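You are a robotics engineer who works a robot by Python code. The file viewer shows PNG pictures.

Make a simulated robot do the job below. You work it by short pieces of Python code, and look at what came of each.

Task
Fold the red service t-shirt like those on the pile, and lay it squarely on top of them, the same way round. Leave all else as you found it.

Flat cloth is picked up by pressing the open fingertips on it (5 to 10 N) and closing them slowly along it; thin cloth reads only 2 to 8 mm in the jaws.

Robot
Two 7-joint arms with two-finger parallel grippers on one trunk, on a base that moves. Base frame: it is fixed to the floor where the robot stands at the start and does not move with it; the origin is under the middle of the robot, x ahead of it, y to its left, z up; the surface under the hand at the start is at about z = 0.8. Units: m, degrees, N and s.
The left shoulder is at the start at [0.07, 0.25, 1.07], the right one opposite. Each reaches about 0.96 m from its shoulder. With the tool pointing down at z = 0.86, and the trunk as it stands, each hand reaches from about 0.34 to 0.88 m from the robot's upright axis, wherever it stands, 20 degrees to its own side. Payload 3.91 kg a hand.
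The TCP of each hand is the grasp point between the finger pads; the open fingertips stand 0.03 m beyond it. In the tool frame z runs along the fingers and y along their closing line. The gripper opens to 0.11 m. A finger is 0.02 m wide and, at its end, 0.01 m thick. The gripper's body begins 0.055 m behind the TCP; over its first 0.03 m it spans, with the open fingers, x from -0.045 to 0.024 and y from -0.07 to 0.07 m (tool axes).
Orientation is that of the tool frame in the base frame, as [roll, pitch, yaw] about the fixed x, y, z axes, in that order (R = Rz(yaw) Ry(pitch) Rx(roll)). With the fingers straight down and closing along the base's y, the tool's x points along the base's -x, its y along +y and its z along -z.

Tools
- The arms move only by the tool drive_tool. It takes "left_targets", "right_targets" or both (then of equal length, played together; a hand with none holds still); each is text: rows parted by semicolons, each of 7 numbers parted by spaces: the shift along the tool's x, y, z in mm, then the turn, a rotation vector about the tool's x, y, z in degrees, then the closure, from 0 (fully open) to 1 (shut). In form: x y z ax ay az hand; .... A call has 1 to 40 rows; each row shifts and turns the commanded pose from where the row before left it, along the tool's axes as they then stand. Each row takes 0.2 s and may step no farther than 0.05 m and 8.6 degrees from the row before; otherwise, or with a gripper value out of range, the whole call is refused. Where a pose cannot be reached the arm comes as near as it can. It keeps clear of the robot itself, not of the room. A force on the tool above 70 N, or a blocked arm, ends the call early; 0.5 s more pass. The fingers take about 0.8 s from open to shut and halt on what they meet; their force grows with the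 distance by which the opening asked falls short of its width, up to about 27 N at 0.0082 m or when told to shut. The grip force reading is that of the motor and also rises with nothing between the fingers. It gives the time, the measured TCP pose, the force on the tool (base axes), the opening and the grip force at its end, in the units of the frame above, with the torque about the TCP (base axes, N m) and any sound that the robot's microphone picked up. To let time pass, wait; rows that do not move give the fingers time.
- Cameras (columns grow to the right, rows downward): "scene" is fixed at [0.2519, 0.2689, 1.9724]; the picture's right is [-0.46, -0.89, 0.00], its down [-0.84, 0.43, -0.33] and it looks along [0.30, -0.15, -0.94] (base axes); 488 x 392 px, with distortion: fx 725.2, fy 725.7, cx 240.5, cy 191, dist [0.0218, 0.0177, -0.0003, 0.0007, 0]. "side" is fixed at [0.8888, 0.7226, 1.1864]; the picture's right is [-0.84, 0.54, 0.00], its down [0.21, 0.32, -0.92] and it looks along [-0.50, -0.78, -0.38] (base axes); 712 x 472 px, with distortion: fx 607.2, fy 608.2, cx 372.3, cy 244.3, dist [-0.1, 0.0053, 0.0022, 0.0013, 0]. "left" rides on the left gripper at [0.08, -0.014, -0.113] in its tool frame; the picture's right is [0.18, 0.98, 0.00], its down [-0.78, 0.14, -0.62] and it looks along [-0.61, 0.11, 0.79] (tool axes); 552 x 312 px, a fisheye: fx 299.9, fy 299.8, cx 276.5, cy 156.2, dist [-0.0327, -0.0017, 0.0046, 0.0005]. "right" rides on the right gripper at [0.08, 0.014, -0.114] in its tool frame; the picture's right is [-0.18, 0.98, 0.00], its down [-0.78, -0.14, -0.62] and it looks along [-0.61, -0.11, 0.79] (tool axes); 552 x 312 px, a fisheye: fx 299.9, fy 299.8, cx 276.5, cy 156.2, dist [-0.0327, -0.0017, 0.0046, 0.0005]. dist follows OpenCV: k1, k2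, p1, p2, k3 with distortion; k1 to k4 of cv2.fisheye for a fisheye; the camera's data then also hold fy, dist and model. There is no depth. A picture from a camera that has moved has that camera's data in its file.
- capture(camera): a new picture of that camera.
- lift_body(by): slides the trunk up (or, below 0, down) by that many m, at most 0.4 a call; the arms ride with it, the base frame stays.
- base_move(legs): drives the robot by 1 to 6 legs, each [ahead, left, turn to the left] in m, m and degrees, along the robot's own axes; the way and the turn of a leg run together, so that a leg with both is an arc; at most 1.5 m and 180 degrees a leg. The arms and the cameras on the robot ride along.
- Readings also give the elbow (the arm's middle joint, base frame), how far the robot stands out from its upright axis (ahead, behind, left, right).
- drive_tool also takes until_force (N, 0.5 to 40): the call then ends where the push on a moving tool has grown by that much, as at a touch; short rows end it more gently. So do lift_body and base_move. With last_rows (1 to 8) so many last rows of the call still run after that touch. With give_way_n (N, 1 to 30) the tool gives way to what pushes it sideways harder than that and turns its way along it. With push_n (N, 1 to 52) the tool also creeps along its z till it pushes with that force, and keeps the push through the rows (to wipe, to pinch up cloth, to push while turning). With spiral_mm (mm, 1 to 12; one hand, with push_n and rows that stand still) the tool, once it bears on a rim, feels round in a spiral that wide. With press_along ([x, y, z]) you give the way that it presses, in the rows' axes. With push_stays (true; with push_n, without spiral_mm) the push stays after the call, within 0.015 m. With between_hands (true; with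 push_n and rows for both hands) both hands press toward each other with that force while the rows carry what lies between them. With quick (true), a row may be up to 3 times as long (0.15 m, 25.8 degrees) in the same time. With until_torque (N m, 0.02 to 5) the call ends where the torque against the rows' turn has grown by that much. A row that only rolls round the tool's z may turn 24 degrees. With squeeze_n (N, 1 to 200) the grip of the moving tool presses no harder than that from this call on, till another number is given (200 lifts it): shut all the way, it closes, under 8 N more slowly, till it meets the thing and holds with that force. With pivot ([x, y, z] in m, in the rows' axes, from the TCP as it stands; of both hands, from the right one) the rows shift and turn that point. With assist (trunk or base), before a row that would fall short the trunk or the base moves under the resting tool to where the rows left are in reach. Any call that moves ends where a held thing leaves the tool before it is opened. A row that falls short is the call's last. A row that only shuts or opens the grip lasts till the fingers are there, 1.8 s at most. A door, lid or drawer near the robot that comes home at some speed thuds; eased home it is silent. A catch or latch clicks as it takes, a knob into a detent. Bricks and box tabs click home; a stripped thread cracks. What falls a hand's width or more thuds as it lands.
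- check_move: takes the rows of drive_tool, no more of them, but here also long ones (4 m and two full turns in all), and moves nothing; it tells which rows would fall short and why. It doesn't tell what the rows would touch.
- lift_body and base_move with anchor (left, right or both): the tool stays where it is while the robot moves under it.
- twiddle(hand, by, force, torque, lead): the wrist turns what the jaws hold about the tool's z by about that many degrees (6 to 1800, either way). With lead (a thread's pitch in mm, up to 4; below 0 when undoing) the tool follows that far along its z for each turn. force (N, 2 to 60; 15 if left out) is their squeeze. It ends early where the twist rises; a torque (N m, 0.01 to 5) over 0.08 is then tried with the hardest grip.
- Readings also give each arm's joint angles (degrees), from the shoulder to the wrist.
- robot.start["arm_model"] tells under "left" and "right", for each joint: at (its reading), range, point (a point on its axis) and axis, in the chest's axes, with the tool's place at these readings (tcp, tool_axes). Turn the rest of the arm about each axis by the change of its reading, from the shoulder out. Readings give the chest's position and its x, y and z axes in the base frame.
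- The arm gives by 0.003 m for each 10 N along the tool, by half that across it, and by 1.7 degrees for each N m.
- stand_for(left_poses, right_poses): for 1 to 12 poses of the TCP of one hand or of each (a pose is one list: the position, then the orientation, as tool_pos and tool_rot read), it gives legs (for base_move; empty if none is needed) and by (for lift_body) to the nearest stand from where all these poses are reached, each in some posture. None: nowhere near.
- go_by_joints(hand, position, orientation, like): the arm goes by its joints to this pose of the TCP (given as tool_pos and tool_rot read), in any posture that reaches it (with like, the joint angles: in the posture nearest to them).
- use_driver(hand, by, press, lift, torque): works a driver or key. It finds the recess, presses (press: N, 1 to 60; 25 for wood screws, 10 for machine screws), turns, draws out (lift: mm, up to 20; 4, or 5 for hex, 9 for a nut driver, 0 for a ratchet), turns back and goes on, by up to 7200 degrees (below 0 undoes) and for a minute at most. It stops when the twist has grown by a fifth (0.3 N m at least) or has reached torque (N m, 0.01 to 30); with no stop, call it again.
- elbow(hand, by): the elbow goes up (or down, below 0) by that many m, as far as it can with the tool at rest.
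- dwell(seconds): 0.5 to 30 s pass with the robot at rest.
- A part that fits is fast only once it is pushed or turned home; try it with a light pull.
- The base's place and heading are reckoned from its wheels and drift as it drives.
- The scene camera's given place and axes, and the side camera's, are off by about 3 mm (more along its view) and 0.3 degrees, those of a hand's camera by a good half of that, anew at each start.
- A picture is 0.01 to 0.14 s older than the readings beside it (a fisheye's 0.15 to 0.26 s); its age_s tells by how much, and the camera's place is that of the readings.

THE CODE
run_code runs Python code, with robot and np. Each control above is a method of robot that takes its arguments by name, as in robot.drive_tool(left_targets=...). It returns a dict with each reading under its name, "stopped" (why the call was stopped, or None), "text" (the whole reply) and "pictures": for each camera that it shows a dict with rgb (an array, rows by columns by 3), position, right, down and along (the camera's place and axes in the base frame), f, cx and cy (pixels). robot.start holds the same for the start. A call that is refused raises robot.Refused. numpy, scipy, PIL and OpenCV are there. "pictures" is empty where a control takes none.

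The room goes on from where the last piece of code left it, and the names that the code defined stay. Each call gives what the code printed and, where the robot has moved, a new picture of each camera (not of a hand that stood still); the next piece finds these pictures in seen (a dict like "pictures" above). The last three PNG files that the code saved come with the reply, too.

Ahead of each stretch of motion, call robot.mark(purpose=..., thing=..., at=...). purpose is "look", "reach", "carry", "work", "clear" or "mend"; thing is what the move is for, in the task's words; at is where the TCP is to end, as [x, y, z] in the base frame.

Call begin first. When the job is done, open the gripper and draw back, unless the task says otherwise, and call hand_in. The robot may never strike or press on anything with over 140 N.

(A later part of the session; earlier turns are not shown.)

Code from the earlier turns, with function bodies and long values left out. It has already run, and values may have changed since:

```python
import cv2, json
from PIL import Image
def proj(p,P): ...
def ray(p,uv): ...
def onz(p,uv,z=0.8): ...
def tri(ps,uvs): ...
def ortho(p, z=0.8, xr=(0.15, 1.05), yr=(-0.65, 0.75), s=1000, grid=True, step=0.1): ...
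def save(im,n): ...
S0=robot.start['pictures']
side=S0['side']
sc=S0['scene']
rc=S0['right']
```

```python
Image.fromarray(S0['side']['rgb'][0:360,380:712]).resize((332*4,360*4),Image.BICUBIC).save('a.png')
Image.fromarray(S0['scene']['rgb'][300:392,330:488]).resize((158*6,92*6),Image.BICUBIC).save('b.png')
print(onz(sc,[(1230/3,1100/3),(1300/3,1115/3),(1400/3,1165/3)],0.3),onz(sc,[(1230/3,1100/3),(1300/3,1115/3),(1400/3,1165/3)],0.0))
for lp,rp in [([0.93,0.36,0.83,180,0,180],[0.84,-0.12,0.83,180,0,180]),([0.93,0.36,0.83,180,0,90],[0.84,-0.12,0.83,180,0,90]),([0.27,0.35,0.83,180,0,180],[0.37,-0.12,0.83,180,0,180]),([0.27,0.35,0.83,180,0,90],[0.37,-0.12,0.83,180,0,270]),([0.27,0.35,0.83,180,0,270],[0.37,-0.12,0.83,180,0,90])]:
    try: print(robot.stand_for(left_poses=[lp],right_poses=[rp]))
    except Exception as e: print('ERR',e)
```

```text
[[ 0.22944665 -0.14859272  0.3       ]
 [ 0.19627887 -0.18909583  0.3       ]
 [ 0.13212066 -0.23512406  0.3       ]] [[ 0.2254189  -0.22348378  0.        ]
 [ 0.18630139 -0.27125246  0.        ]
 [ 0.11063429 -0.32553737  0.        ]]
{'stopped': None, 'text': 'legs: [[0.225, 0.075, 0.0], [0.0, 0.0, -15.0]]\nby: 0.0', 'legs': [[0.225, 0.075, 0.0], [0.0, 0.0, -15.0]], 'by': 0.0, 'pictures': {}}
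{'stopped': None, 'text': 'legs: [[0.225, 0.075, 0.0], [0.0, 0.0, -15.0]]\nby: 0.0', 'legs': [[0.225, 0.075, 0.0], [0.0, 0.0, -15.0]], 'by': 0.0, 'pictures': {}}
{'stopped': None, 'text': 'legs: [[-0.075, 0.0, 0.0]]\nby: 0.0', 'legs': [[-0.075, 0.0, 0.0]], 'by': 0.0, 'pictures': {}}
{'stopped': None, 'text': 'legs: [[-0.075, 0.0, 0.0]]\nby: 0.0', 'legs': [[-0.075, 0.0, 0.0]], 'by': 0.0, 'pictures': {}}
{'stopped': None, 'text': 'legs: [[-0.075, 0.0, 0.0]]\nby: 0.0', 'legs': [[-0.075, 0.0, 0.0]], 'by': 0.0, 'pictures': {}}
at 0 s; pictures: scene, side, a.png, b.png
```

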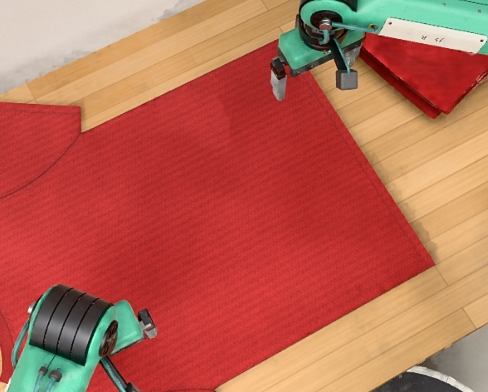

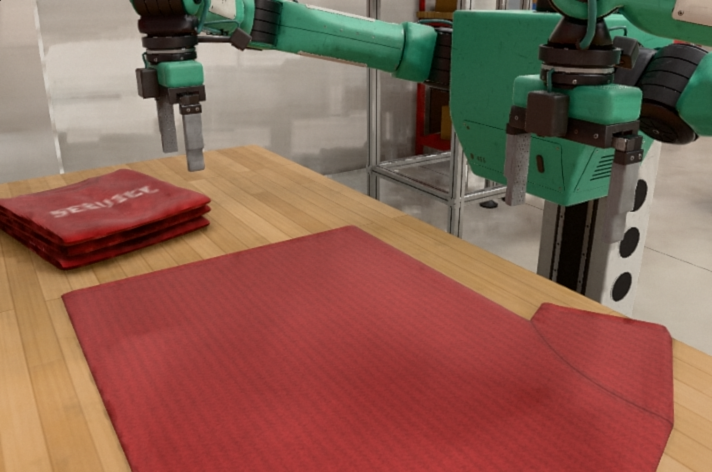

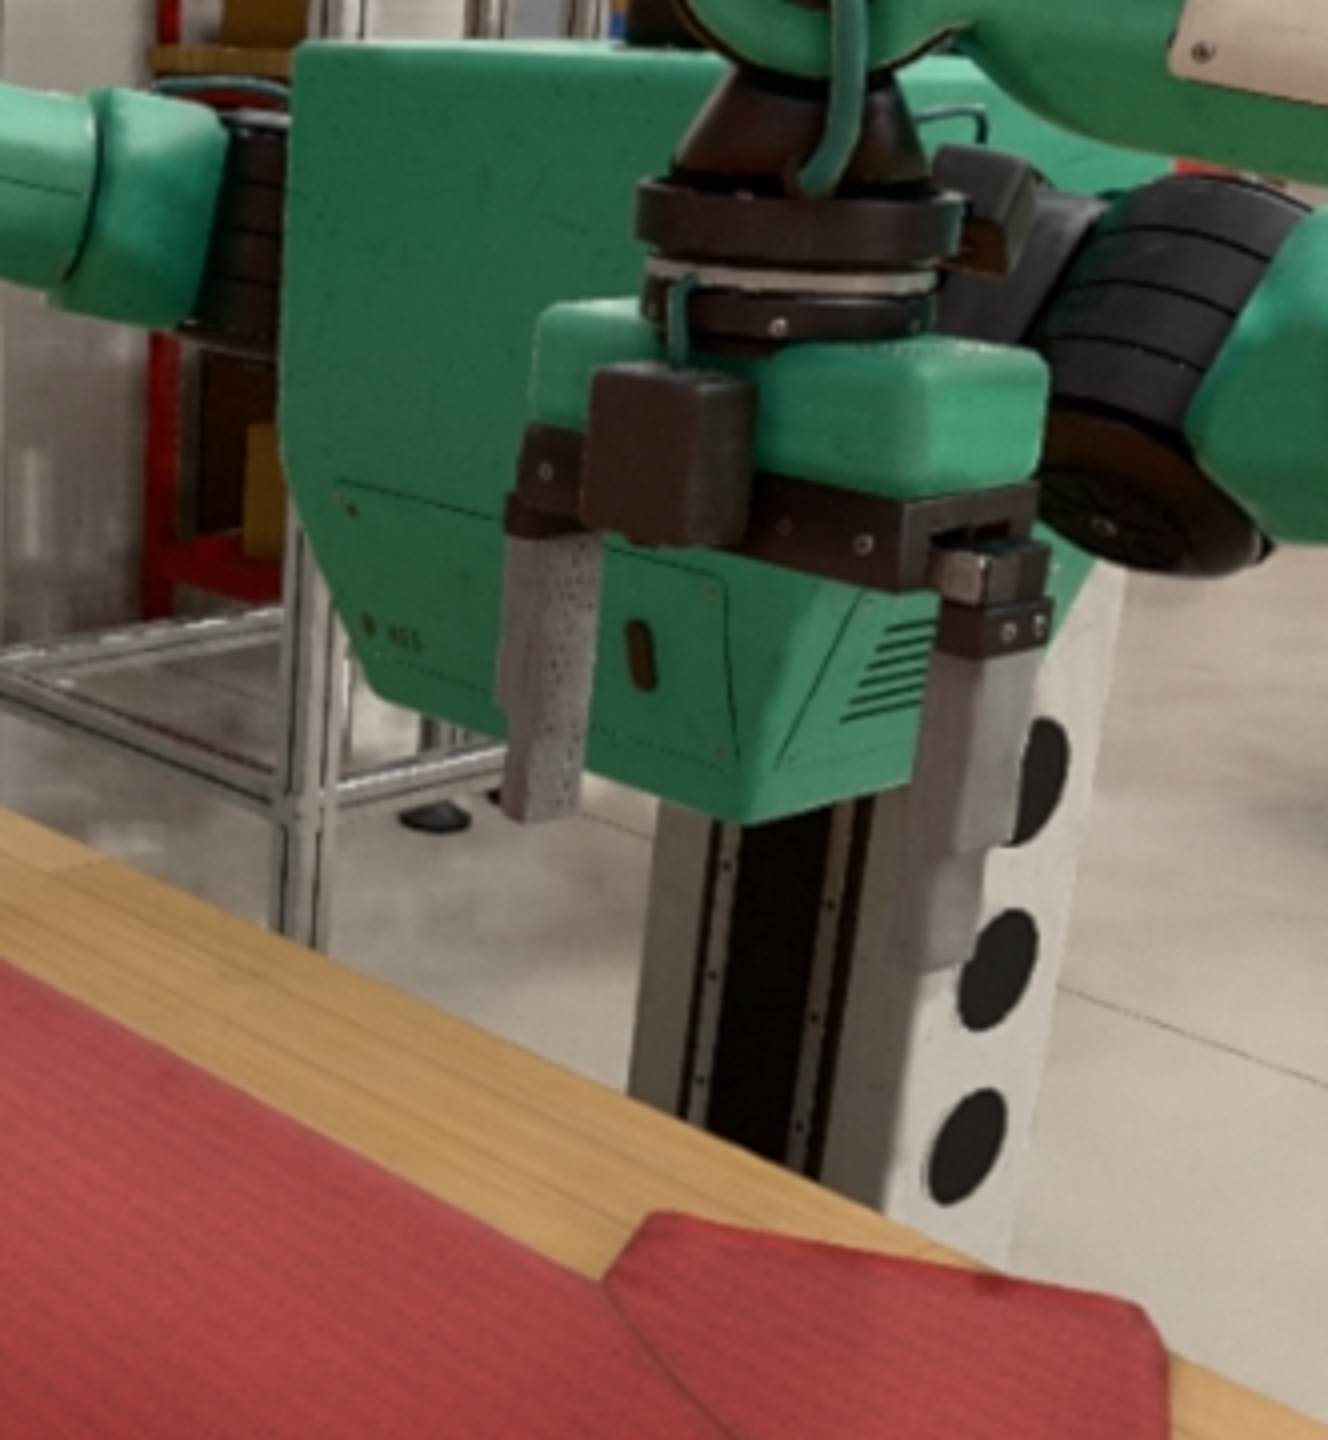

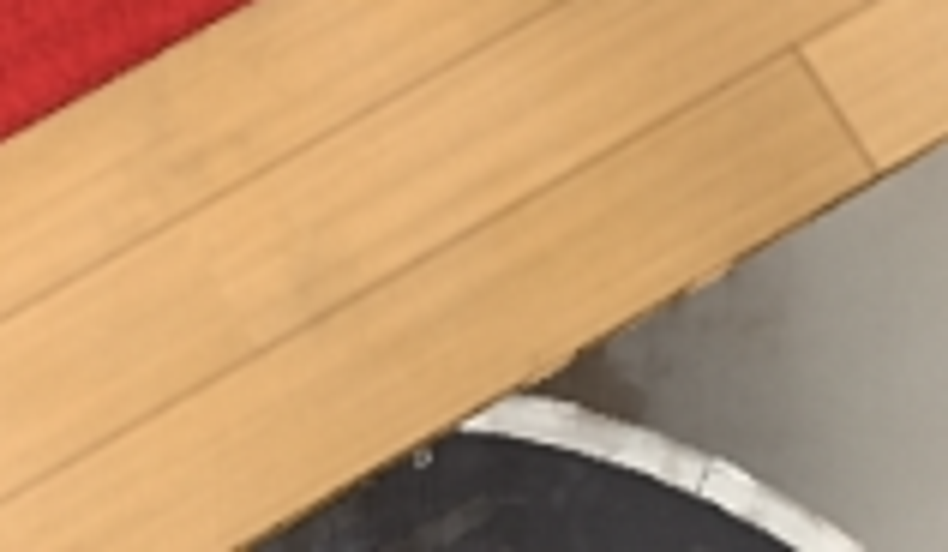

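```python
from scipy.optimize import least_squares
from scipy.spatial.transform import Rotation as Rot
def sym(uvL,uvR):
    f=lambda v: np.r_[proj(side,[v[0],v[1],v[2]])-uvL, proj(side,[v[0],-v[1],v[2]])-uvR]
    r=least_squares(f,[0.1,0.1,0.9]); return r.x,r.fun
print(sym((566,206),(475,174)))
print(sym((609,14),(454,11)))
for x in (-0.1,-0.05,0,0.05):
    for uv in [(538,270),(601,300)]:
        d=ray(side,[uv])[0]; t=(x-side['position'][0])/d[0]; print(x,side['position']+t*d)

def Rm(rpy): return Rot.from_euler('xyz',rpy,degrees=True)
def down(yaw=0,lean=(0,0)):
    # yaw: turn about vertical from the start orientation; lean: (toward +x, toward +y) degrees of where the fingers point
    R=Rot.from_euler('z',yaw,degrees=True)*Rm([180,0,180])
    return Rot.from_rotvec(np.radians([lean[1],-lean[0],0]))*R
print(down(0,(30,0)).apply([0,0,1]),down(0,(0,30)).apply([0,0,1]))
def rows_from(p,R,poses):
    out=[]
    for (q,Q,g) in poses:
        d=R.inv().apply(np.array(q)-p)*1000; a=(R.inv()*Q).as_rotvec(degrees=True)
        out.append(' '.join(f'{v:.2f}' for v in [*d,*a])+f' {g:.3f}'); p=np.array(q,float);R=Q
    return '; '.join(out)
st=robot.start
cur={h:(np.array(st[h+'_tool_pos']),Rm(st[h+'_tool_rot'])) for h in('left','right')}
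def chk(h,poses):
    r=robot.check_move(**{h+'_targets':rows_from(*cur[h],[(p,R,0.5) for p,R in poses])}); return r['text']
for yaw in (0,90,-90):
  for lean in (0,20,-20):
    print('L',yaw,lean,chk('left',[([0.28,0.34,0.83],down(yaw,(lean,0)))]))
    print('R',yaw,lean,chk('right',[([0.37,-0.12,0.83],down(yaw,(lean,0)))]))
```

```text
(array([0.11621294, 0.11111691, 0.86533166]), array([-0.02923445,  0.08183252,  0.03357065, -0.09577748]))
(array([0.13955554, 0.16625584, 1.16491346]), array([-0.10901383,  1.85501256,  0.08562108, -2.40951169]))
-0.1 [-0.1        -0.11553137  0.60623492]
-0.1 [-0.1         0.05915385  0.60665808]
-0.05 [-0.05       -0.07315014  0.63557175]
-0.05 [-0.05        0.0927019   0.63597351]
0 [ 0.         -0.0307689   0.66490857]
0 [0.         0.12624994 0.66528894]
0.05 [0.05       0.01161234 0.6942454 ]
0.05 [0.05       0.15979799 0.69460437]
[ 5.00000000e-01  1.22464680e-16 -8.66025404e-01] [ 1.23259516e-32  5.00000000e-01 -8.66025404e-01]
L 0 0 left hand would fall short: row 1 (row 1: joint 4 at its end (1 is at the shoulder); short by 0.079 m and 0.0 degrees; the last pose is in reach with the trunk moved by 0.15 m; with assist the robot looks for a place from which the rows are in reach)
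R 0 0 every row is in reach
L 0 20 left hand would fall short: row 1 (row 1: joint 4 at its end (1 is at the shoulder); short by 0.124 m and 10.0 degrees; the last pose is in reach with the trunk moved by 0.2 m; with assist the robot looks for a place from which the rows are in reach)
R 0 20 right hand would fall short: row 1 (row 1: joint 4 at its end (1 is at the shoulder); short by 0.005 m and 0.0 degrees; the last pose is in reach with the trunk moved by 0.05 m; with assist the robot looks for a place from which the rows are in reach)
L 0 -20 every row is in reach
R 0 -20 every row is in reach
L 90 0 left hand would fall short: row 1 (row 1: joint 4 at its end (1 is at the shoulder); short by 0.079 m and 29.0 degrees; the last pose is in reach with the trunk moved by 0.15 m; with assist the robot looks for a place from which the rows are in reach)
R 90 0 every row is in reach
L 90 20 left hand would fall short: row 1 (row 1: joint 4 at its end (1 is at the shoulder); short by 0.119 m and 44.0 degrees; the last pose is in reach with the trunk moved by 0.2 m; with assist the robot looks for a place from which the rows are in reach)
R 90 20 right hand would fall short: row 1 (row 1: joint 4 at its end (1 is at the shoulder); short by 0.005 m and 1.0 degrees; the last pose is in reach with the trunk moved by 0.05 m; with assist the robot looks for a place from which the rows are in reach)
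L 90 -20 every row is in reach
R 90 -20 right hand would fall short: row 1 (row 1: joint 6, 7 at its end (1 is at the shoulder); short by 0.048 m and 12.0 degrees; another posture of the arm reaches the last pose; with assist the robot looks for a place from which the rows are in reach)
L -90 0 left hand would fall short: row 1 (row 1: joint 4 at its end (1 is at the shoulder); short by 0.077 m and 27.0 degrees; the last pose is in reach with the trunk moved by 0.15 m; with assist the robot looks for a place from which the rows are in reach)
R -90 0 every row is in reach
L -90 20 left hand would fall short: row 1 (row 1: joint 4 at its end (1 is at the shoulder); short by 0.128 m and 47.0 degrees; the last pose is in reach with the trunk moved by 0.2 m; with assist the robot looks for a place from which the rows are in reach)
R -90 20 right hand would fall short: row 1 (row 1: joint 4 at its end (1 is at the shoulder); short by 0.005 m and 1.0 degrees; the last pose is in reach with the trunk moved by 0.05 m; with assist the robot looks for a place from which the rows are in reach)
L -90 -20 every row is in reach
R -90 -20 every row is in reach
at 0 s; pictures: scene, side
```

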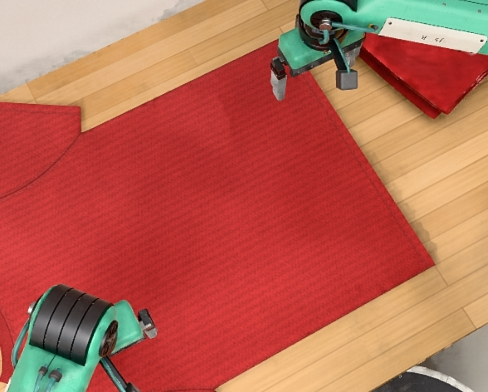

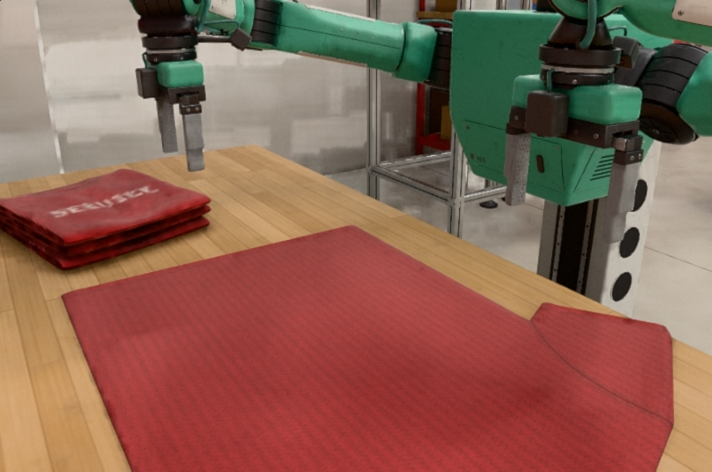

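```python
AM=robot.start['arm_model']
def fk(h,q):
    m=AM[h]; R=np.eye(3); t=np.zeros(3); pts=[]
    for i in range(7):
        a=np.array(m['axis'][i]);p=np.array(m['point'][i]); pts.append(R@p+t)
        Ri=Rot.from_rotvec(a/np.linalg.norm(a)*np.radians(q[i]-m['at'][i])).as_matrix()
        t=t+R@(p-Ri@p); R=R@Ri
    T=np.array(m['tool_axes']).T
    return R@np.array(m['tcp'])+t, R@T, pts
def ik(h,p,R,q0,chest=(0.004,0.0015,1.07),head=0,margin=3):
    Rc=Rot.from_euler('z',head,degrees=True)
    pc=Rc.inv().apply(np.array(p)-np.array(chest)); Rt=(Rc.inv()*R).as_matrix()
    lo=np.array(AM[h]['range'])[:,0]+margin;hi=np.array(AM[h]['range'])[:,1]-margin
    q0=np.clip(q0,lo+.01,hi-.01)
    def f(q):
        a,B,_=fk(h,q)
        return np.r_[(a-pc)*1000,Rot.from_matrix(B@Rt.T).as_rotvec(degrees=True)*3,(q-q0)*0.02]
    r=least_squares(f,q0,bounds=(lo,hi),max_nfev=60)
    return r.x,np.linalg.norm(r.fun[:3]),np.linalg.norm(r.fun[3:6])/3
def sim(h,seq,q=None,verbose=True):
    q=np.array(AM[h]['at']) if q is None else q
    for (p,R,ch) in seq:
        q,e,er=ik(h,p,R,q,ch)
        if verbose: print('  ',np.round(p,2),np.round(q).astype(int),round(e,1),round(er,1))
    return q
c1=(0.004,0.0015,1.07+0.16); c2=(0.154,0.16,1.07+0.16)
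for yaw in (90,-90):
    print('L',yaw); sim('left',[([0.38,0.35,0.93],down(yaw/2),c1),([0.28,0.34,0.83],down(yaw),c1),([0.46,0.34,0.97],down(yaw,(-15,0)),c1),([0.65,0.34,0.84],down(yaw,(-40,0)),c1),([0.75,0.34,0.95],down(yaw),c2),([0.91,0.35,0.83],down(yaw),c2),([0.73,0.35,0.97],down(yaw,(15,0)),c2),([0.55,0.35,0.84],down(yaw,(40,0)),c2)])
    print('R',yaw); sim('right',[([0.52,-0.1,0.93],down(yaw/2),c1),([0.39,-0.12,0.83],down(yaw),c1),([0.46,-0.12,0.88],down(yaw,(-15,0)),c1),([0.55,-0.12,0.84],down(yaw,(-40,0)),c1),([0.7,-0.12,0.95],down(yaw),c2),([0.82,-0.12,0.83],down(yaw),c2),([0.74,-0.12,0.88],down(yaw,(15,0)),c2),([0.66,-0.12,0.84],down(yaw,(40,0)),c2)])
print('far collar tip',tri([side,rc],[(20,195.0),(148/3-.33,637/3-.33)]))
print('S',tri([side,rc],[(335/6-.4,130+505/6-.4),(320/3-.33,580/3-.33)]))
print('E',tri([side,rc],[(900/6-.4,130+355/6-.4),(90/3-.33,305/3-.33)]))
```

```text
L 90
   [0.38 0.35 0.93] [ 104   76 -127  133   76  -71  103] 0.0 0.0
   [0.28 0.34 0.83] [  83   78 -132  139   49  -62  162] 0.0 0.0
   [0.46 0.34 0.97] [  98   63 -113  114   99  -84  138] 0.0 0.0
   [0.65 0.34 0.84] [  75   22 -108   33  110 -105  100] 0.0 0.0
   [0.75 0.34 0.95] [ 85  38 -97  97  85 -81 149] 0.0 0.0
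   [0.91 0.35 0.83] [ 75  17 -96  46  87 -73 120] 0.0 0.0
   [0.73 0.35 0.97] [ 82  45 -92 111  68 -79 158] 0.0 0.0
   [0.55 0.35 0.84] [ 24  51 -72 136  -2 -83 169] 0.0 0.0
R 90
   [ 0.52 -0.1   0.93] [  86   32 -102  108  -98   78 -148] 0.0 0.0
   [ 0.39 -0.12  0.83] [  91   28 -130  123 -113   57 -169] 0.0 0.0
   [ 0.46 -0.12  0.88] [ 111   16 -144  118  -93   39 -169] 17.6 16.7
   [ 0.55 -0.12  0.84] [  67   27  -87   91  -90   94 -169] 52.8 41.1
   [ 0.7  -0.12  0.95] [ 117   40 -144  120 -114   52 -169] 28.4 24.4
   [ 0.82 -0.12  0.83] [  99   31 -144   94 -124   35 -169] 25.0 28.3
   [ 0.74 -0.12  0.88] [ 106   39 -144  111 -130   43 -169] 13.3 13.0
   [ 0.66 -0.12  0.84] [  86   55 -128  123 -161   57 -169] 3.2 3.7
L -90
   [0.38 0.35 0.93] [ 106   76 -130  133   76  -70   13] 0.0 0.0
   [0.28 0.34 0.83] [  94   75 -144  139   49  -59  -15] 0.0 0.0
   [0.46 0.34 0.97] [ 106   61 -123  114  102  -80  -43] 0.0 0.0
   [0.65 0.34 0.84] [  77   22 -115   33  116 -104  -81] 0.0 0.0
   [0.75 0.34 0.95] [  90   38 -104   97   89  -76  -31] 0.0 0.0
   [0.91 0.35 0.83] [  77   17 -102   46   92  -71  -60] 0.0 0.0
   [0.73 0.35 0.97] [ 87  45 -98 111  70 -76 -21] 0.0 0.0
   [0.55 0.35 0.84] [  59   51 -111  136    3  -83   13] 0.0 0.0
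R -90
   [ 0.52 -0.1   0.93] [  82   33  -97  108 -100   81  -59] 0.0 0.0
   [ 0.39 -0.12  0.83] [  64   39  -98  123 -121   82   -2] 0.0 0.0
   [ 0.46 -0.12  0.88] [ 68  36 -89 108 -96  89 -18] 0.0 0.0
   [ 0.55 -0.12  0.84] [ 65  21 -86  67 -80 105 -42] 0.0 0.0
   [ 0.7  -0.12  0.95] [  70   54  -78  107 -102   89  -37] 0.0 0.0
   [ 0.82 -0.12  0.83] [  66   38  -82   75 -107   79  -53] 0.0 0.0
   [ 0.74 -0.12  0.88] [  63   53  -80  105 -121   74  -35] 0.0 0.0
   [ 0.66 -0.12  0.84] [  37   61  -71  123 -161   64  -18] 2.3 2.6
far collar tip (array([ 0.87629313, -0.58726572,  0.83276438]), [0.0013599467573666417, 0.00135994675736672])
S (array([ 0.82956871, -0.37419355,  0.84721323]), [0.0012703117374879421, 0.0012703117374879473])
E (array([ 0.65301694, -0.42716901,  0.84563939]), [0.00043994334815237584, 0.000439943348152326])
at 0 s; pictures: none, as the robot has not moved
```

```python
from scipy.spatial.transform import Slerp
from scipy.interpolate import PchipInterpolator, CubicSpline
last=robot.start
G={'left':0.0,'right':0.0}
def upd(r,show=True):
    global last
    last=r
    for h in ('left','right'):
        if h+'_tool_pos' in r: cur[h]=(np.array(r[h+'_tool_pos']),Rm(r[h+'_tool_rot']))
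    if show:
        print('stopped:',r['stopped'],'t',r.get('clock'))
        for h in ('left','right'):
            if h+'_tool_pos' in r: print(' ',h,r[h+'_tool_pos'],r[h+'_tool_rot'],'F',r[h+'_contact_force'],'w',r[h+'_gripper_width'],'g',r[h+'_grip_force'],'q',r[h+'_joint angles'])
    return r
def gap(w): return float(np.clip(1-w/0.11,0,1))
def ease(s): return 0.5*s+0.5*(3*s*s-2*s**3)
def path(h,keys,n,ez=ease):
    """keys: (s, pos, rot, closure); starts at the present pose"""
    ks=[(0,cur[h][0],cur[h][1],G[h])]+list(keys)
    S=[k[0] for k in ks]
    P=PchipInterpolator(S,np.array([k[1] for k in ks],float)); Q=Slerp(S,Rot.concatenate([k[2] for k in ks]))
    out=[]
    for i in range(1,n+1):
        s=min(1,ez(i/n)); out.append((P(s),Q(s),float(np.interp(s,S,[k[3] for k in ks]))))
    return out
def args(L,R):
    a={}
    if L is not None: a['left_targets']=rows_from(*cur['left'],L)
    if R is not None: a['right_targets']=rows_from(*cur['right'],R)
    return a
def check(L=None,R=None):
    t=robot.check_move(**args(L,R))['text']; print('check:',t); return 'fall short' not in t
def go(L=None,R=None,**kw):
    r=robot.drive_tool(**args(L,R),**kw)
    if L is not None: G['left']=L[-1][2]
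    if R is not None: G['right']=R[-1][2]
    return upd(r)
robot.mark(purpose='reach',thing='red t-shirt: near sleeve and near hem corner',at=[0.282,0.34,0.83])
r=upd(robot.lift_body(by=0.16,anchor='both')); print(r['text'])
L=path('left',[(0.6,[0.33,0.345,0.93],down(-60),gap(0.07)),(1,[0.282,0.34,0.855],down(-90),gap(0.05))],16)
R=path('right',[(0.6,[0.48,-0.11,0.93],down(-60),gap(0.07)),(1,[0.394,-0.12,0.855],down(-90),gap(0.05))],16)
if check(L,R): r=go(L,R)
```

```text
stopped: None t 3.1
  left [0.4423, 0.3626, 1.017] [-179.7, 0.2, 179.5] F [0.0, -0.1, 0.0] w 0.11 g 0.1 q [114.8, 74.1, -121.5, 126.3, 90.7, -79.5, 49.9]
  right [0.6743, -0.0799, 1.0119] [-179.5, -0.5, 179.9] F [0.0, -0.1, 0.1] w 0.11 g 0.0 q [91.2, 21.1, -95.8, 77.6, -87.8, 85.5, -123.6]
clock: 3.1
left_tool_pos: [0.4423, 0.3626, 1.017]
left_tool_rot: [-179.7, 0.2, 179.5]
left_contact_force: [0.0, -0.1, 0.0]
left_moment: [0.01, 0.0, 0.0]
left_gripper_width: 0.11
left_grip_force: 0.1
left_joint angles: [114.8, 74.1, -121.5, 126.3, 90.7, -79.5, 49.9]
left_elbow: [0.1891, 0.63, 1.2741]
right_tool_pos: [0.6743, -0.0799, 1.0119]
right_tool_rot: [-179.5, -0.5, 179.9]
right_contact_force: [0.0, -0.1, 0.1]
right_moment: [0.02, 0.01, 0.0]
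right_gripper_width: 0.11
right_grip_force: 0.0
right_joint angles: [91.2, 21.1, -95.8, 77.6, -87.8, 85.5, -123.6]
right_elbow: [0.4501, -0.376, 1.2361]
trunk travel left (down, up): [-0.665, 0.275]
robot x, y, heading: [0.0003, 0.0029, -0.1]
stands out: [0.73, 0.29, 0.71, 0.45]
chest position: [0.0048, 0.0015, 1.2298]
chest axes: [[1.0, 0.0, -0.0038], [0.0, 1.0, -0.0013], [0.0038, 0.0013, 1.0]]
check: every row is in reach
stopped: None t 7.2
  left [0.2819, 0.3398, 0.856] [179.7, -0.1, 90.1] F [0.1, 0.1, 0.1] w 0.05 g 0.1 q [83.8, 81.5, -126.9, 142.0, 52.6, -66.0, -20.8]
  right [0.3937, -0.1205, 0.8552] [179.8, -0.1, 90.1] F [0.3, 0.2, 0.2] w 0.05 g 0.0 q [74.0, 38.2, -105.1, 125.3, -115.6, 77.5, 1.6]
at 7 s; pictures: scene, right, left, side
```

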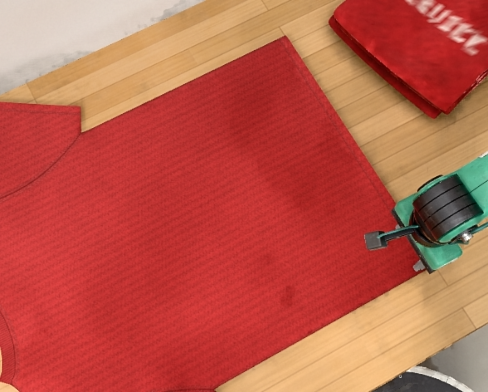

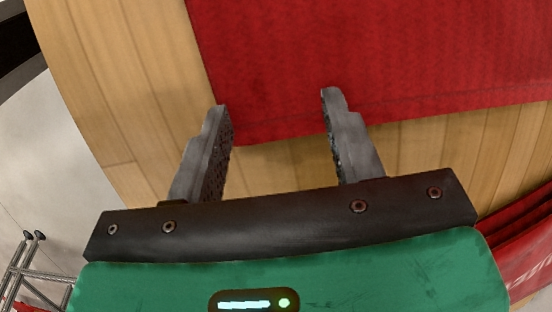

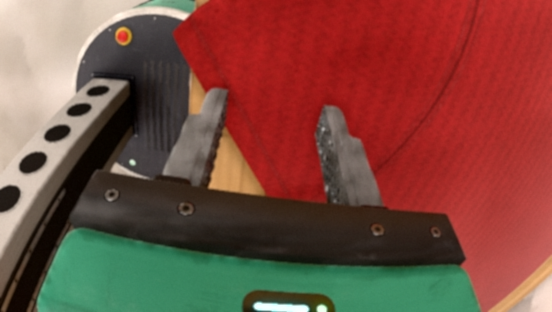

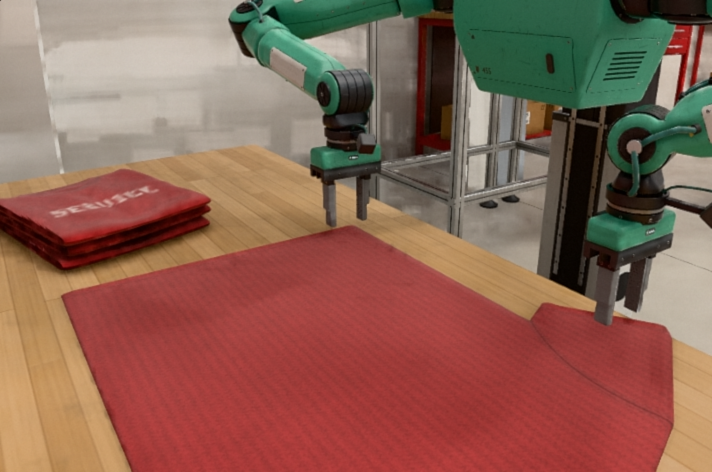

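```python
def foot(h,pic,z=0.8,w=0.05,half=0.11,s=3500,c=None):
    p,R=cur[h]; p=p if c is None else np.array(c)
    xr=(p[0]-half,p[0]+half);yr=(p[1]-half,p[1]+half)
    im=ortho(pic,z,xr,yr,s,step=0.02)
    for sg in(1,-1):
        q=[p+R.apply([a,sg*b,0]) for a,b in[(-.01,w/2),(.01,w/2),(.01,w/2+.01),(-.01,w/2+.01)]]
        cv2.polylines(im,[np.array([[(yr[1]-v[1])*s,(xr[1]-v[0])*s] for v in q]).astype(np.int32)],True,(0,255,0),1)
    return im
def hcat(*ims):
    H=max(i.shape[0] for i in ims); return np.hstack([np.pad(i,((0,H-i.shape[0]),(0,4),(0,0))) for i in ims])
def big(p,k=3,box=None):
    im=p['rgb'] if box is None else p['rgb'][box[1]:box[3],box[0]:box[2]]
    return cv2.resize(im,None,fx=k,fy=k,interpolation=cv2.INTER_CUBIC)
save(hcat(foot('left',seen['left']),foot('right',seen['right'])),'a.png')
save(ortho(seen['scene'],0.845,(0.5,1.0),(-0.6,-0.1),1800,step=0.05),'b.png')
S1=dict(seen)
```

```text
at 7 s; pictures: a.png, b.png
```

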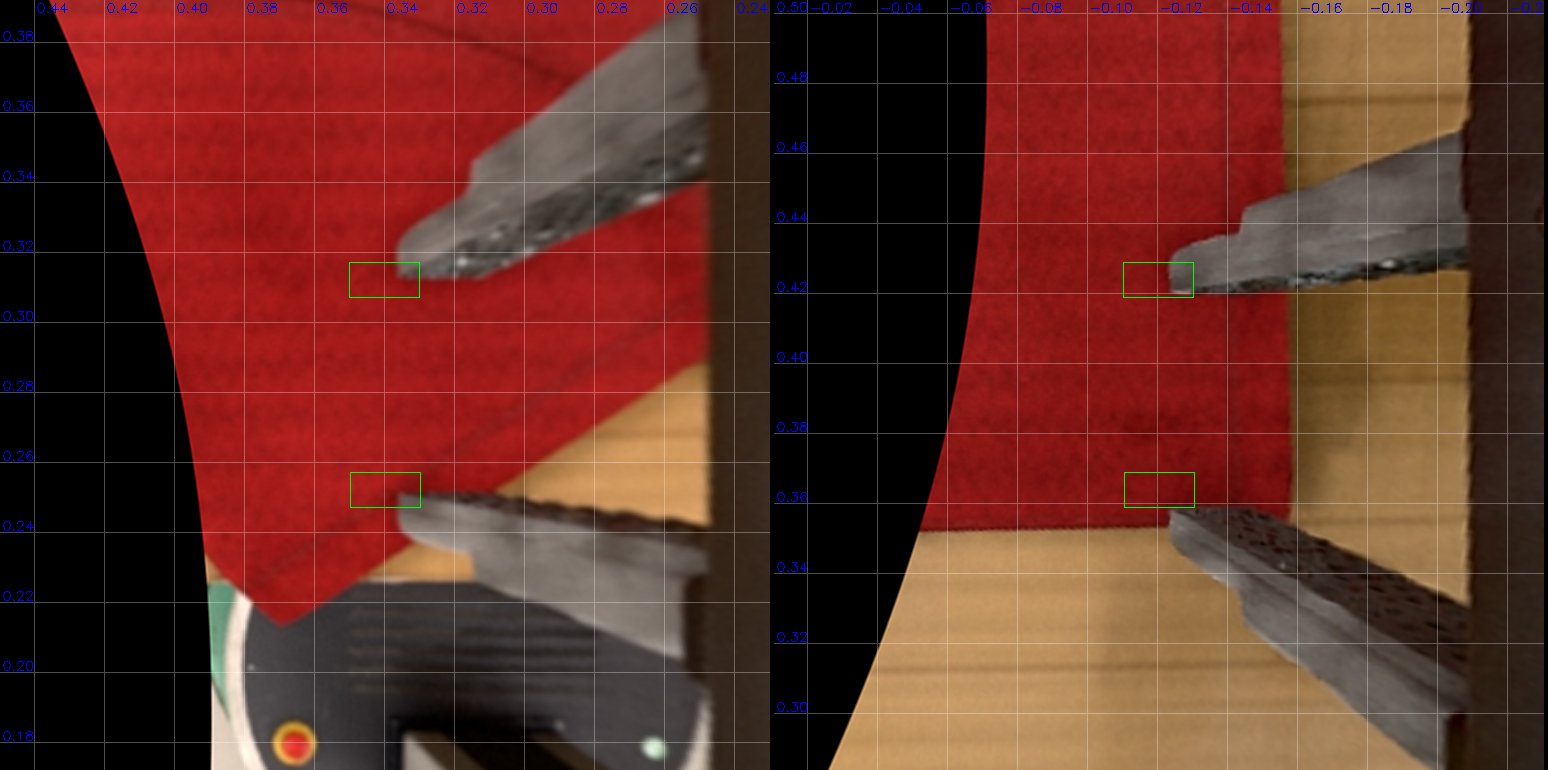

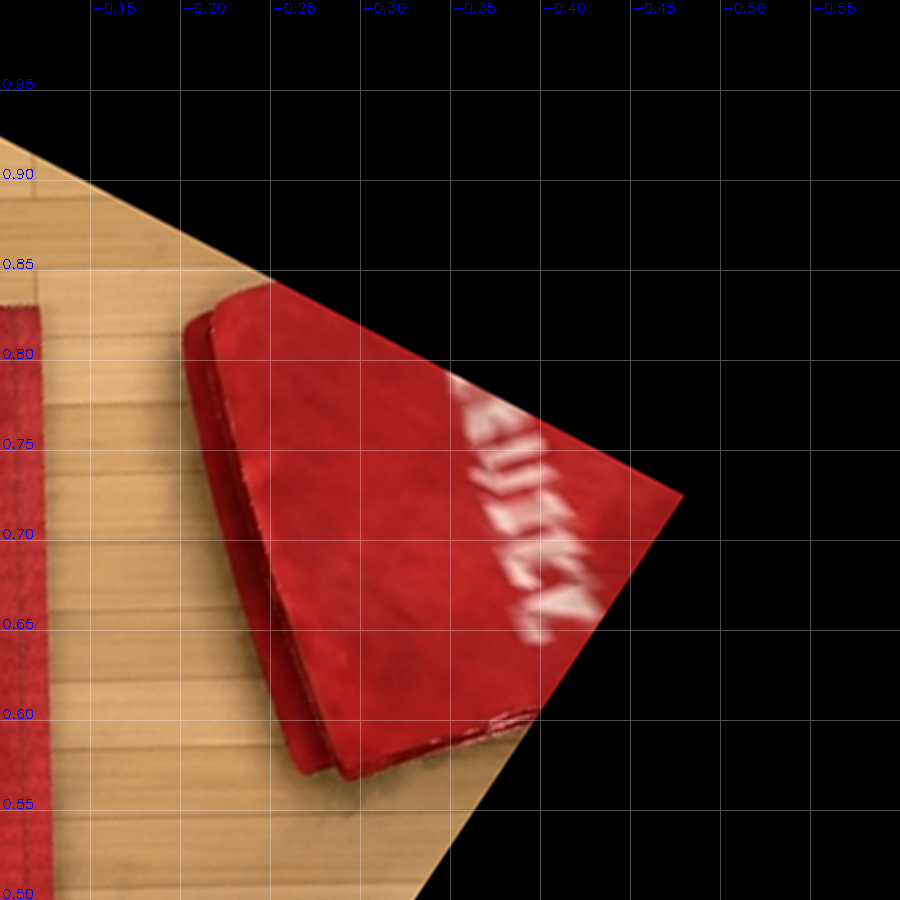

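```python
L=path('left',[(1,[0.279,0.34,0.835],down(-90),gap(0.05))],3)
R=path('right',[(1,[0.388,-0.13,0.835],down(-90),gap(0.05))],3)
if check(L,R):
    r=go(L,R)
    def still(h,n,g=None): return [(cur[h][0],cur[h][1],G[h] if g is None else g)]*n
    r=go(still('left',5),still('right',5),push_n=7); print(r['text'])
```

```text
check: every row is in reach
stopped: None t 8.3
  left [0.2789, 0.3393, 0.8354] [-179.8, -0.3, 90.1] F [0.0, 0.2, 0.2] w 0.05 g 0.0 q [75.8, 80.0, -122.3, 139.8, 49.8, -64.6, -19.7]
  right [0.3879, -0.1305, 0.8358] [179.8, -0.1, 90.1] F [0.1, 0.0, 0.5] w 0.05 g 0.1 q [72.0, 39.4, -106.6, 124.9, -118.6, 75.9, 1.1]
stopped: None t 9.4
  left [0.279, 0.3391, 0.833] [-179.9, -0.3, 90.2] F [-0.3, 1.4, 7.4] w 0.05 g 0.1 q [75.4, 79.6, -122.3, 139.5, 49.6, -64.4, -19.5]
  right [0.3877, -0.1305, 0.8308] [179.7, -0.1, 90.1] F [-0.5, -0.5, 7.8] w 0.05 g 0.3 q [71.5, 39.2, -106.8, 124.4, -119.2, 75.6, 1.0]
clock: 9.4
left_tool_pos: [0.279, 0.3391, 0.833]
left_tool_rot: [-179.9, -0.3, 90.2]
left_contact_force: [-0.3, 1.4, 7.4]
left_mean force: [0.45, 0.47, 4.17]
left_moment: [0.0, 0.0, 0.02]
left_gripper_width: 0.05
left_grip_force: 0.1
left_joint angles: [75.4, 79.6, -122.3, 139.5, 49.6, -64.4, -19.5]
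left_elbow: [0.1531, 0.64, 1.1978]
right_tool_pos: [0.3877, -0.1305, 0.8308]
right_tool_rot: [179.7, -0.1, 90.1]
right_contact_force: [-0.5, -0.5, 7.8]
right_mean force: [0.28, -0.27, 3.74]
right_moment: [-0.05, -0.01, 0.0]
right_gripper_width: 0.05
right_grip_force: 0.3
right_joint angles: [71.5, 39.2, -106.8, 124.4, -119.2, 75.6, 1.0]
right_elbow: [0.3731, -0.4882, 1.1219]
left joints allow a turn about the tool's z of: [150.0, -190.0]
right joints allow a turn about the tool's z of: [200.0, -190.0]
trunk travel left (down, up): [-0.665, 0.275]
robot x, y, heading: [0.0003, 0.0029, -0.1]
stands out: [0.46, 0.29, 0.72, 0.56]
chest position: [0.0024, 0.0008, 1.2297]
chest axes: [[1.0, 0.0, -0.0019], [0.0, 1.0, -0.0007], [0.0019, 0.0007, 1.0]]
at 9 s; pictures: scene, right, left, side
```

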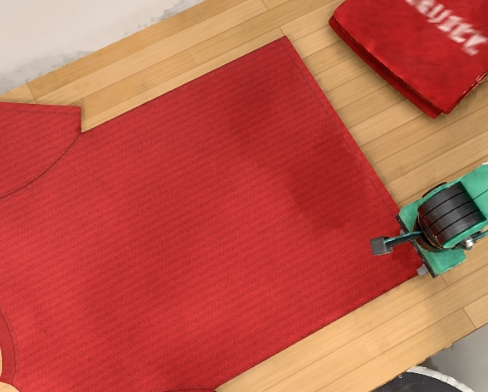

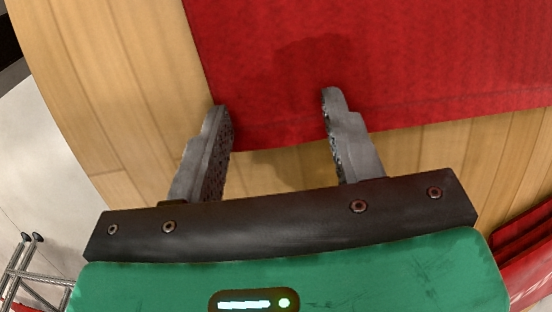

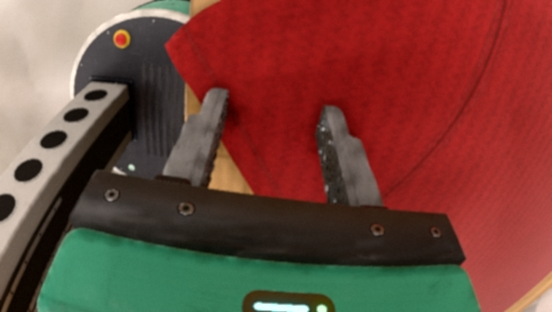

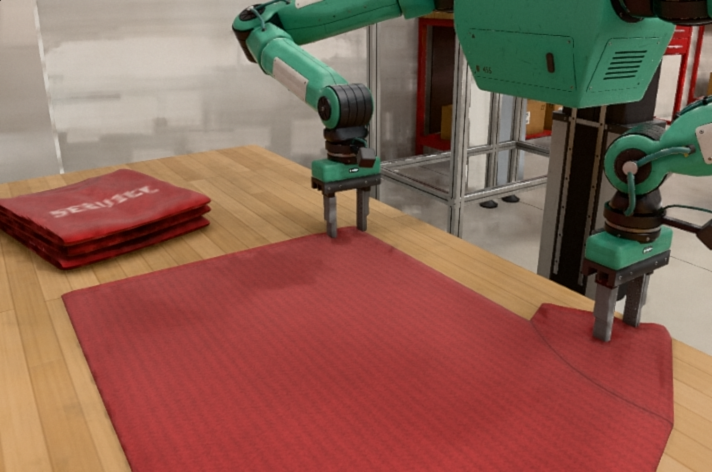

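```python
def closing(h,d,w0=0.05,n=10,hold=2):
    p,R=cur[h]; d=np.array(d,float); out=[]
    for i in range(1,n+1):
        w=w0*(1-i/n); out.append((p+d*min((w0-w)/2,(w0-0.005)/2),R,gap(w)))
    return out+[out[-1]]*hold
r=go(closing('left',[1,0,0]),closing('right',[1,0,0]),push_n=7)
save(hcat(big(robot.capture(camera='left')['pictures']['left'],3,(130,0,420,230)),big(robot.capture(camera='right')['pictures']['right'],3,(130,0,420,230))),'a.png')
```

```text
stopped: None t 16.8
  left [0.3013, 0.3392, 0.8329] [-179.6, 0.1, 90.0] F [-1.6, -0.2, 7.6] w 0.0034 g 27.0 q [76.3, 77.9, -120.4, 136.8, 53.6, -64.2, -21.7]
  right [0.4095, -0.1309, 0.8311] [-179.9, -0.1, 90.0] F [-1.1, 0.4, 6.9] w 0.0054 g 5.1 q [72.2, 38.9, -105.8, 121.1, -116.7, 74.9, -2.3]
at 17 s; pictures: scene, right, left, side, a.png
```

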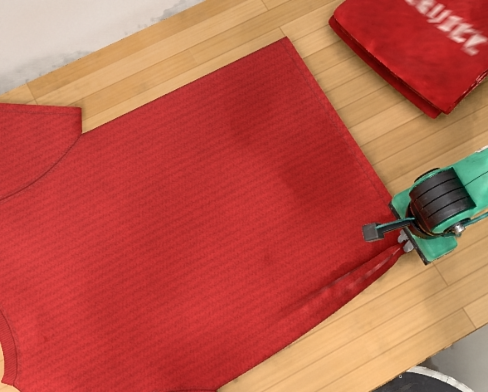

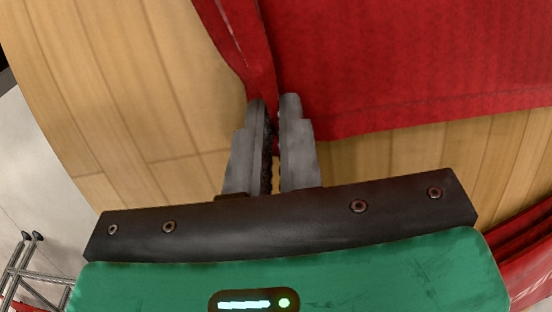

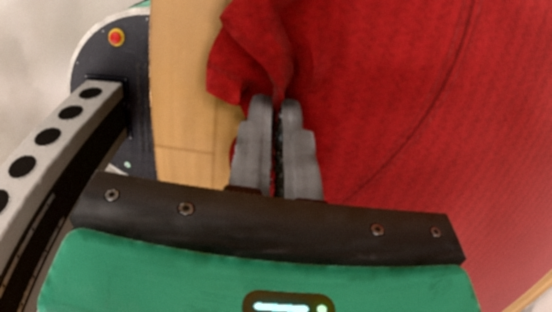

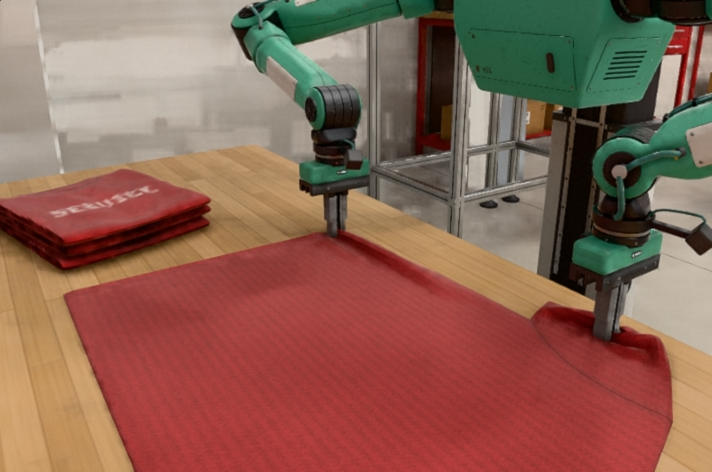

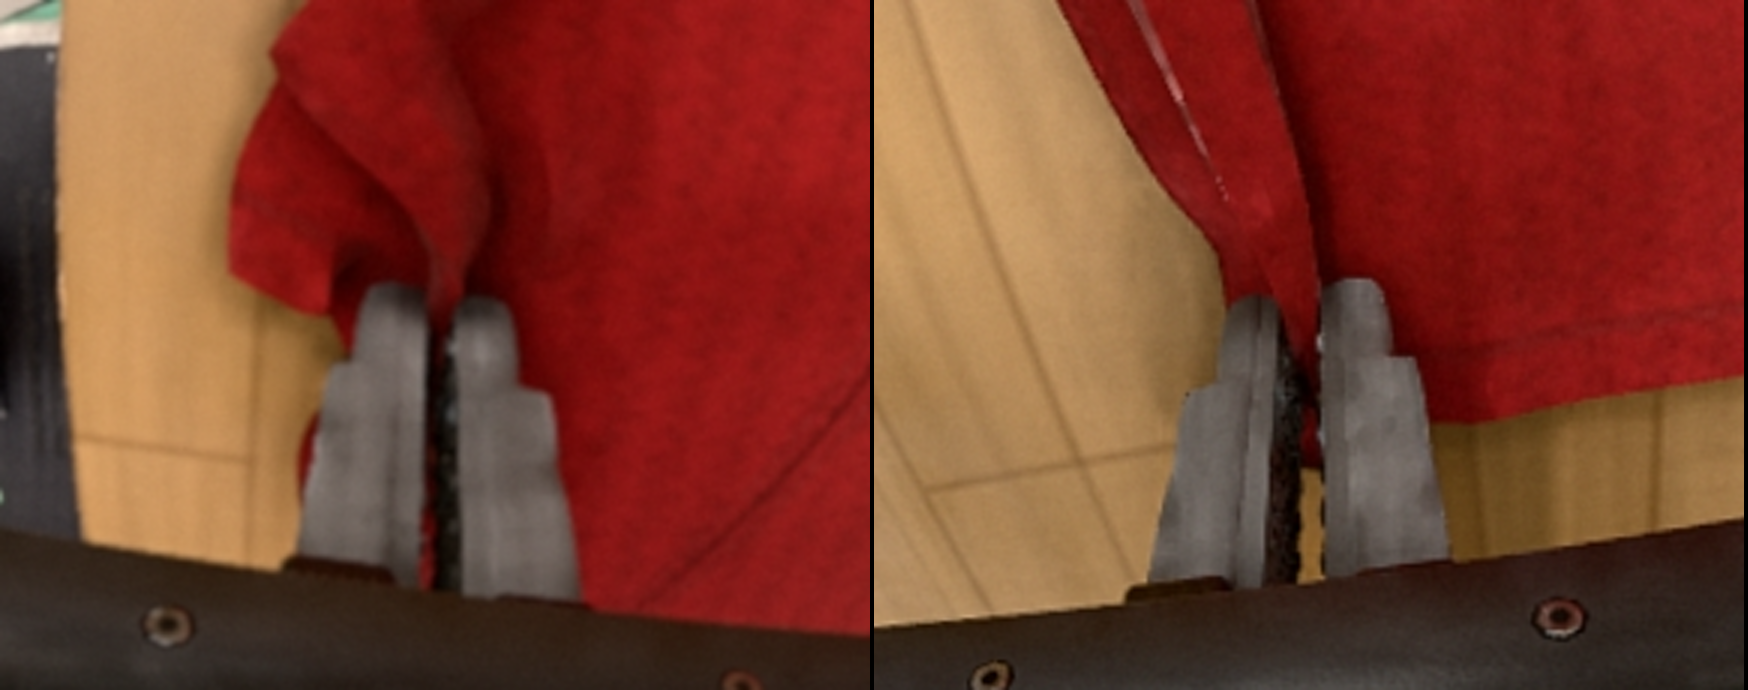

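```python
r=robot.capture(camera='side'); print(r['text'][:900])
def arc(h,x1,y1,H,z1,lean1,n,yaw=-90,lean_axis=0,pw=0.8):
    """fingertip goes over an arc from the present place to (x1,y1,z1); lean grows to lean1"""
    p,R=cur[h]; t0=p+R.apply([0,0,0.03]); t1=np.array([x1,y1,z1]); out=[]
    R1=down(yaw,(lean1,0) if lean_axis==0 else (0,lean1)); Q=Slerp([0,1],Rot.concatenate([R,R1]))
    for i in range(1,n+1):
        s=ease(i/n); a=0.5*(1-np.cos(np.pi*s))*0.6+0.4*s
        t=t0+(t1-t0)*a; t[2]+=H*np.sin(np.pi*s)
        Ri=Q(s); out.append((t-Ri.apply([0,0,0.03]),Ri,1.0))
    return out
L=arc('left',0.606,0.346,0.125,0.818,-40,20); R=arc('right',0.520,-0.128,0.042,0.812,-40,20)
for a,b in zip(L,R): print(np.round(a[0]+a[1].apply([0,0,.03]),3),np.round(b[0]+b[1].apply([0,0,.03]),3))
check(L,R)
```

```text
taken
[0.305 0.339 0.814] [ 0.411 -0.131  0.805]
[0.311 0.339 0.828] [ 0.413 -0.131  0.81 ]
[0.319 0.34  0.844] [ 0.416 -0.131  0.815]
[0.33  0.34  0.862] [ 0.42  -0.131  0.821]
[0.344 0.34  0.879] [ 0.425 -0.13   0.828]
[0.361 0.34  0.896] [ 0.431 -0.13   0.834]
[0.381 0.341 0.912] [ 0.438 -0.13   0.839]
[0.404 0.341 0.924] [ 0.447 -0.13   0.844]
[0.428 0.342 0.932] [ 0.456 -0.13   0.847]
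[0.454 0.343 0.935] [ 0.465 -0.129  0.849]
[0.479 0.343 0.934] [ 0.474 -0.129  0.849]
[0.503 0.344 0.929] [ 0.483 -0.129  0.847]
[0.526 0.344 0.919] [ 0.491 -0.129  0.844]
[0.546 0.345 0.906] [ 0.498 -0.129  0.84 ]
[0.563 0.345 0.89 ] [ 0.504 -0.128  0.835]
[0.577 0.345 0.874] [ 0.51  -0.128  0.83 ]
[0.588 0.346 0.858] [ 0.514 -0.128  0.825]
[0.596 0.346 0.842] [ 0.517 -0.128  0.82 ]
[0.602 0.346 0.829] [ 0.519 -0.128  0.816]
[0.606 0.346 0.818] [ 0.52  -0.128  0.812]
check: every row is in reach
at 17 s; pictures: scene, side
```

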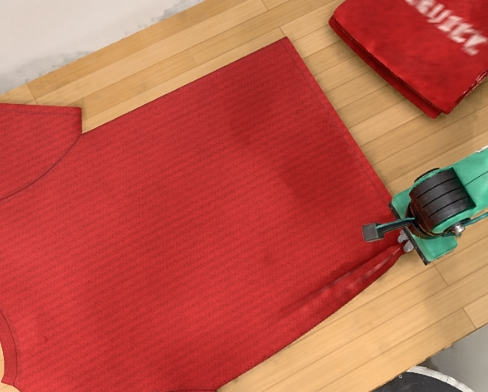

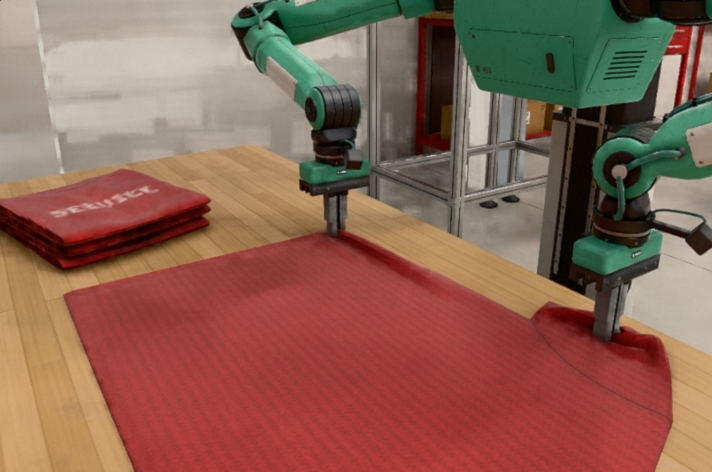

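```python
r=upd(robot.dwell(seconds=0.5))
robot.mark(purpose='work',thing='red t-shirt: fold the near side in',at=[0.625,0.346,0.84])
LA,RA=L,R
if r['right_grip_force']>12:
    r=go(LA[:11],RA[:11])
```

```text
stopped: None t 17.3
  left [0.3013, 0.3392, 0.8329] [-179.6, 0.1, 90.0] F [-1.7, -0.2, 7.5] w 0.0034 g 26.8 q [76.3, 77.9, -120.4, 136.8, 53.6, -64.2, -21.7]
  right [0.4095, -0.1309, 0.8311] [-179.9, -0.1, 90.0] F [-1.2, 0.3, 6.9] w 0.0054 g 4.1 q [72.2, 38.9, -105.8, 121.1, -116.7, 74.9, -2.3]
at 17 s; pictures: scene, side
```

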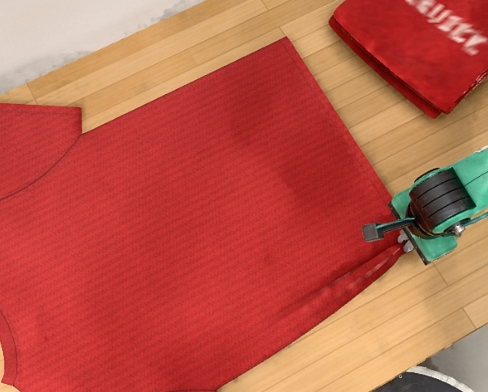

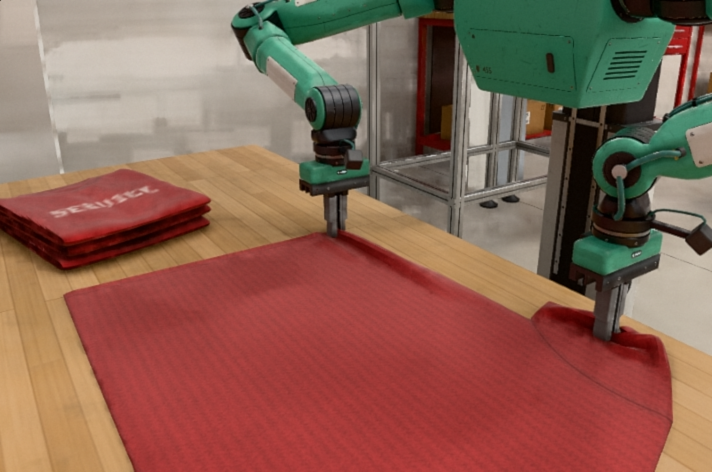

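```python
r=upd(robot.drive_tool(right_targets='0 0 0 0 0 0 1; 0 0 0 0 0 0 1; 0 0 0 0 0 0 1'))
if r['right_grip_force']>12:
    r=go(LA[:11],RA[:11])
```

```text
stopped: None t 18.0
  left [0.3013, 0.3392, 0.8329] [-179.6, 0.1, 90.0] F [-1.8, -0.2, 7.4] w 0.0034 g 27.4 q [76.3, 77.9, -120.4, 136.8, 53.6, -64.2, -21.7]
  right [0.4095, -0.1309, 0.8311] [-179.9, -0.1, 90.0] F [-1.1, 0.4, 6.8] w 0.0054 g 4.7 q [72.2, 38.9, -105.8, 121.1, -116.7, 74.9, -2.3]
at 18 s; pictures: scene, side
```

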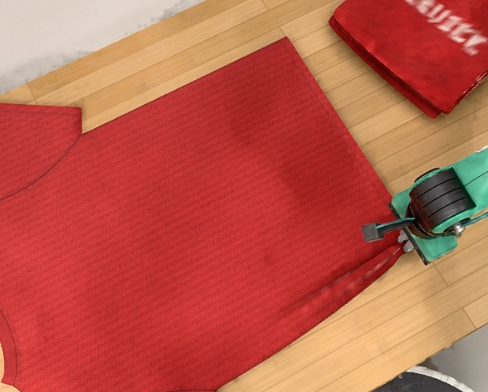

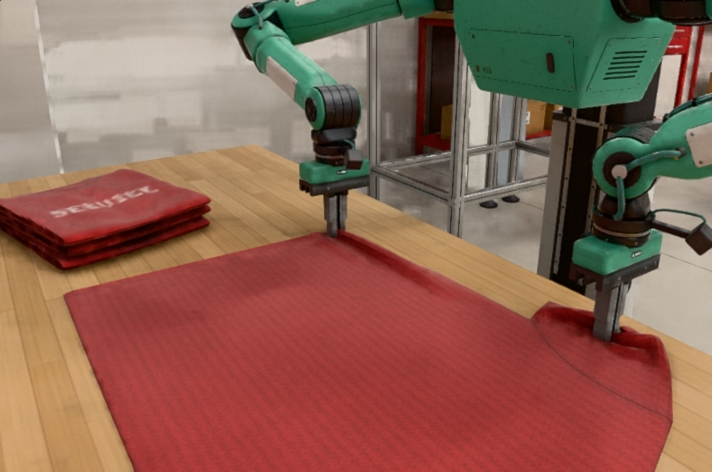

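```python
r=go(LA[:11],RA[:11])
save(hcat(big(robot.capture(camera='left')['pictures']['left'],3,(130,0,420,230)),big(robot.capture(camera='right')['pictures']['right'],3,(130,0,420,230))),'a.png')
```

```text
stopped: None t 20.7
  left [0.4904, 0.3427, 0.9603] [-157.7, -0.5, 89.9] F [0.0, 0.1, -0.3] w 0.0032 g 26.8 q [92.6, 58.8, -107.1, 104.4, 102.7, -91.3, -46.1]
  right [0.4861, -0.1289, 0.8736] [-157.4, 0.0, 90.0] F [0.3, 0.8, 0.0] w 0.0048 g 2.7 q [76.0, 33.6, -98.3, 99.2, -83.7, 85.3, -25.2]
at 21 s; pictures: scene, right, left, side, a.png
```

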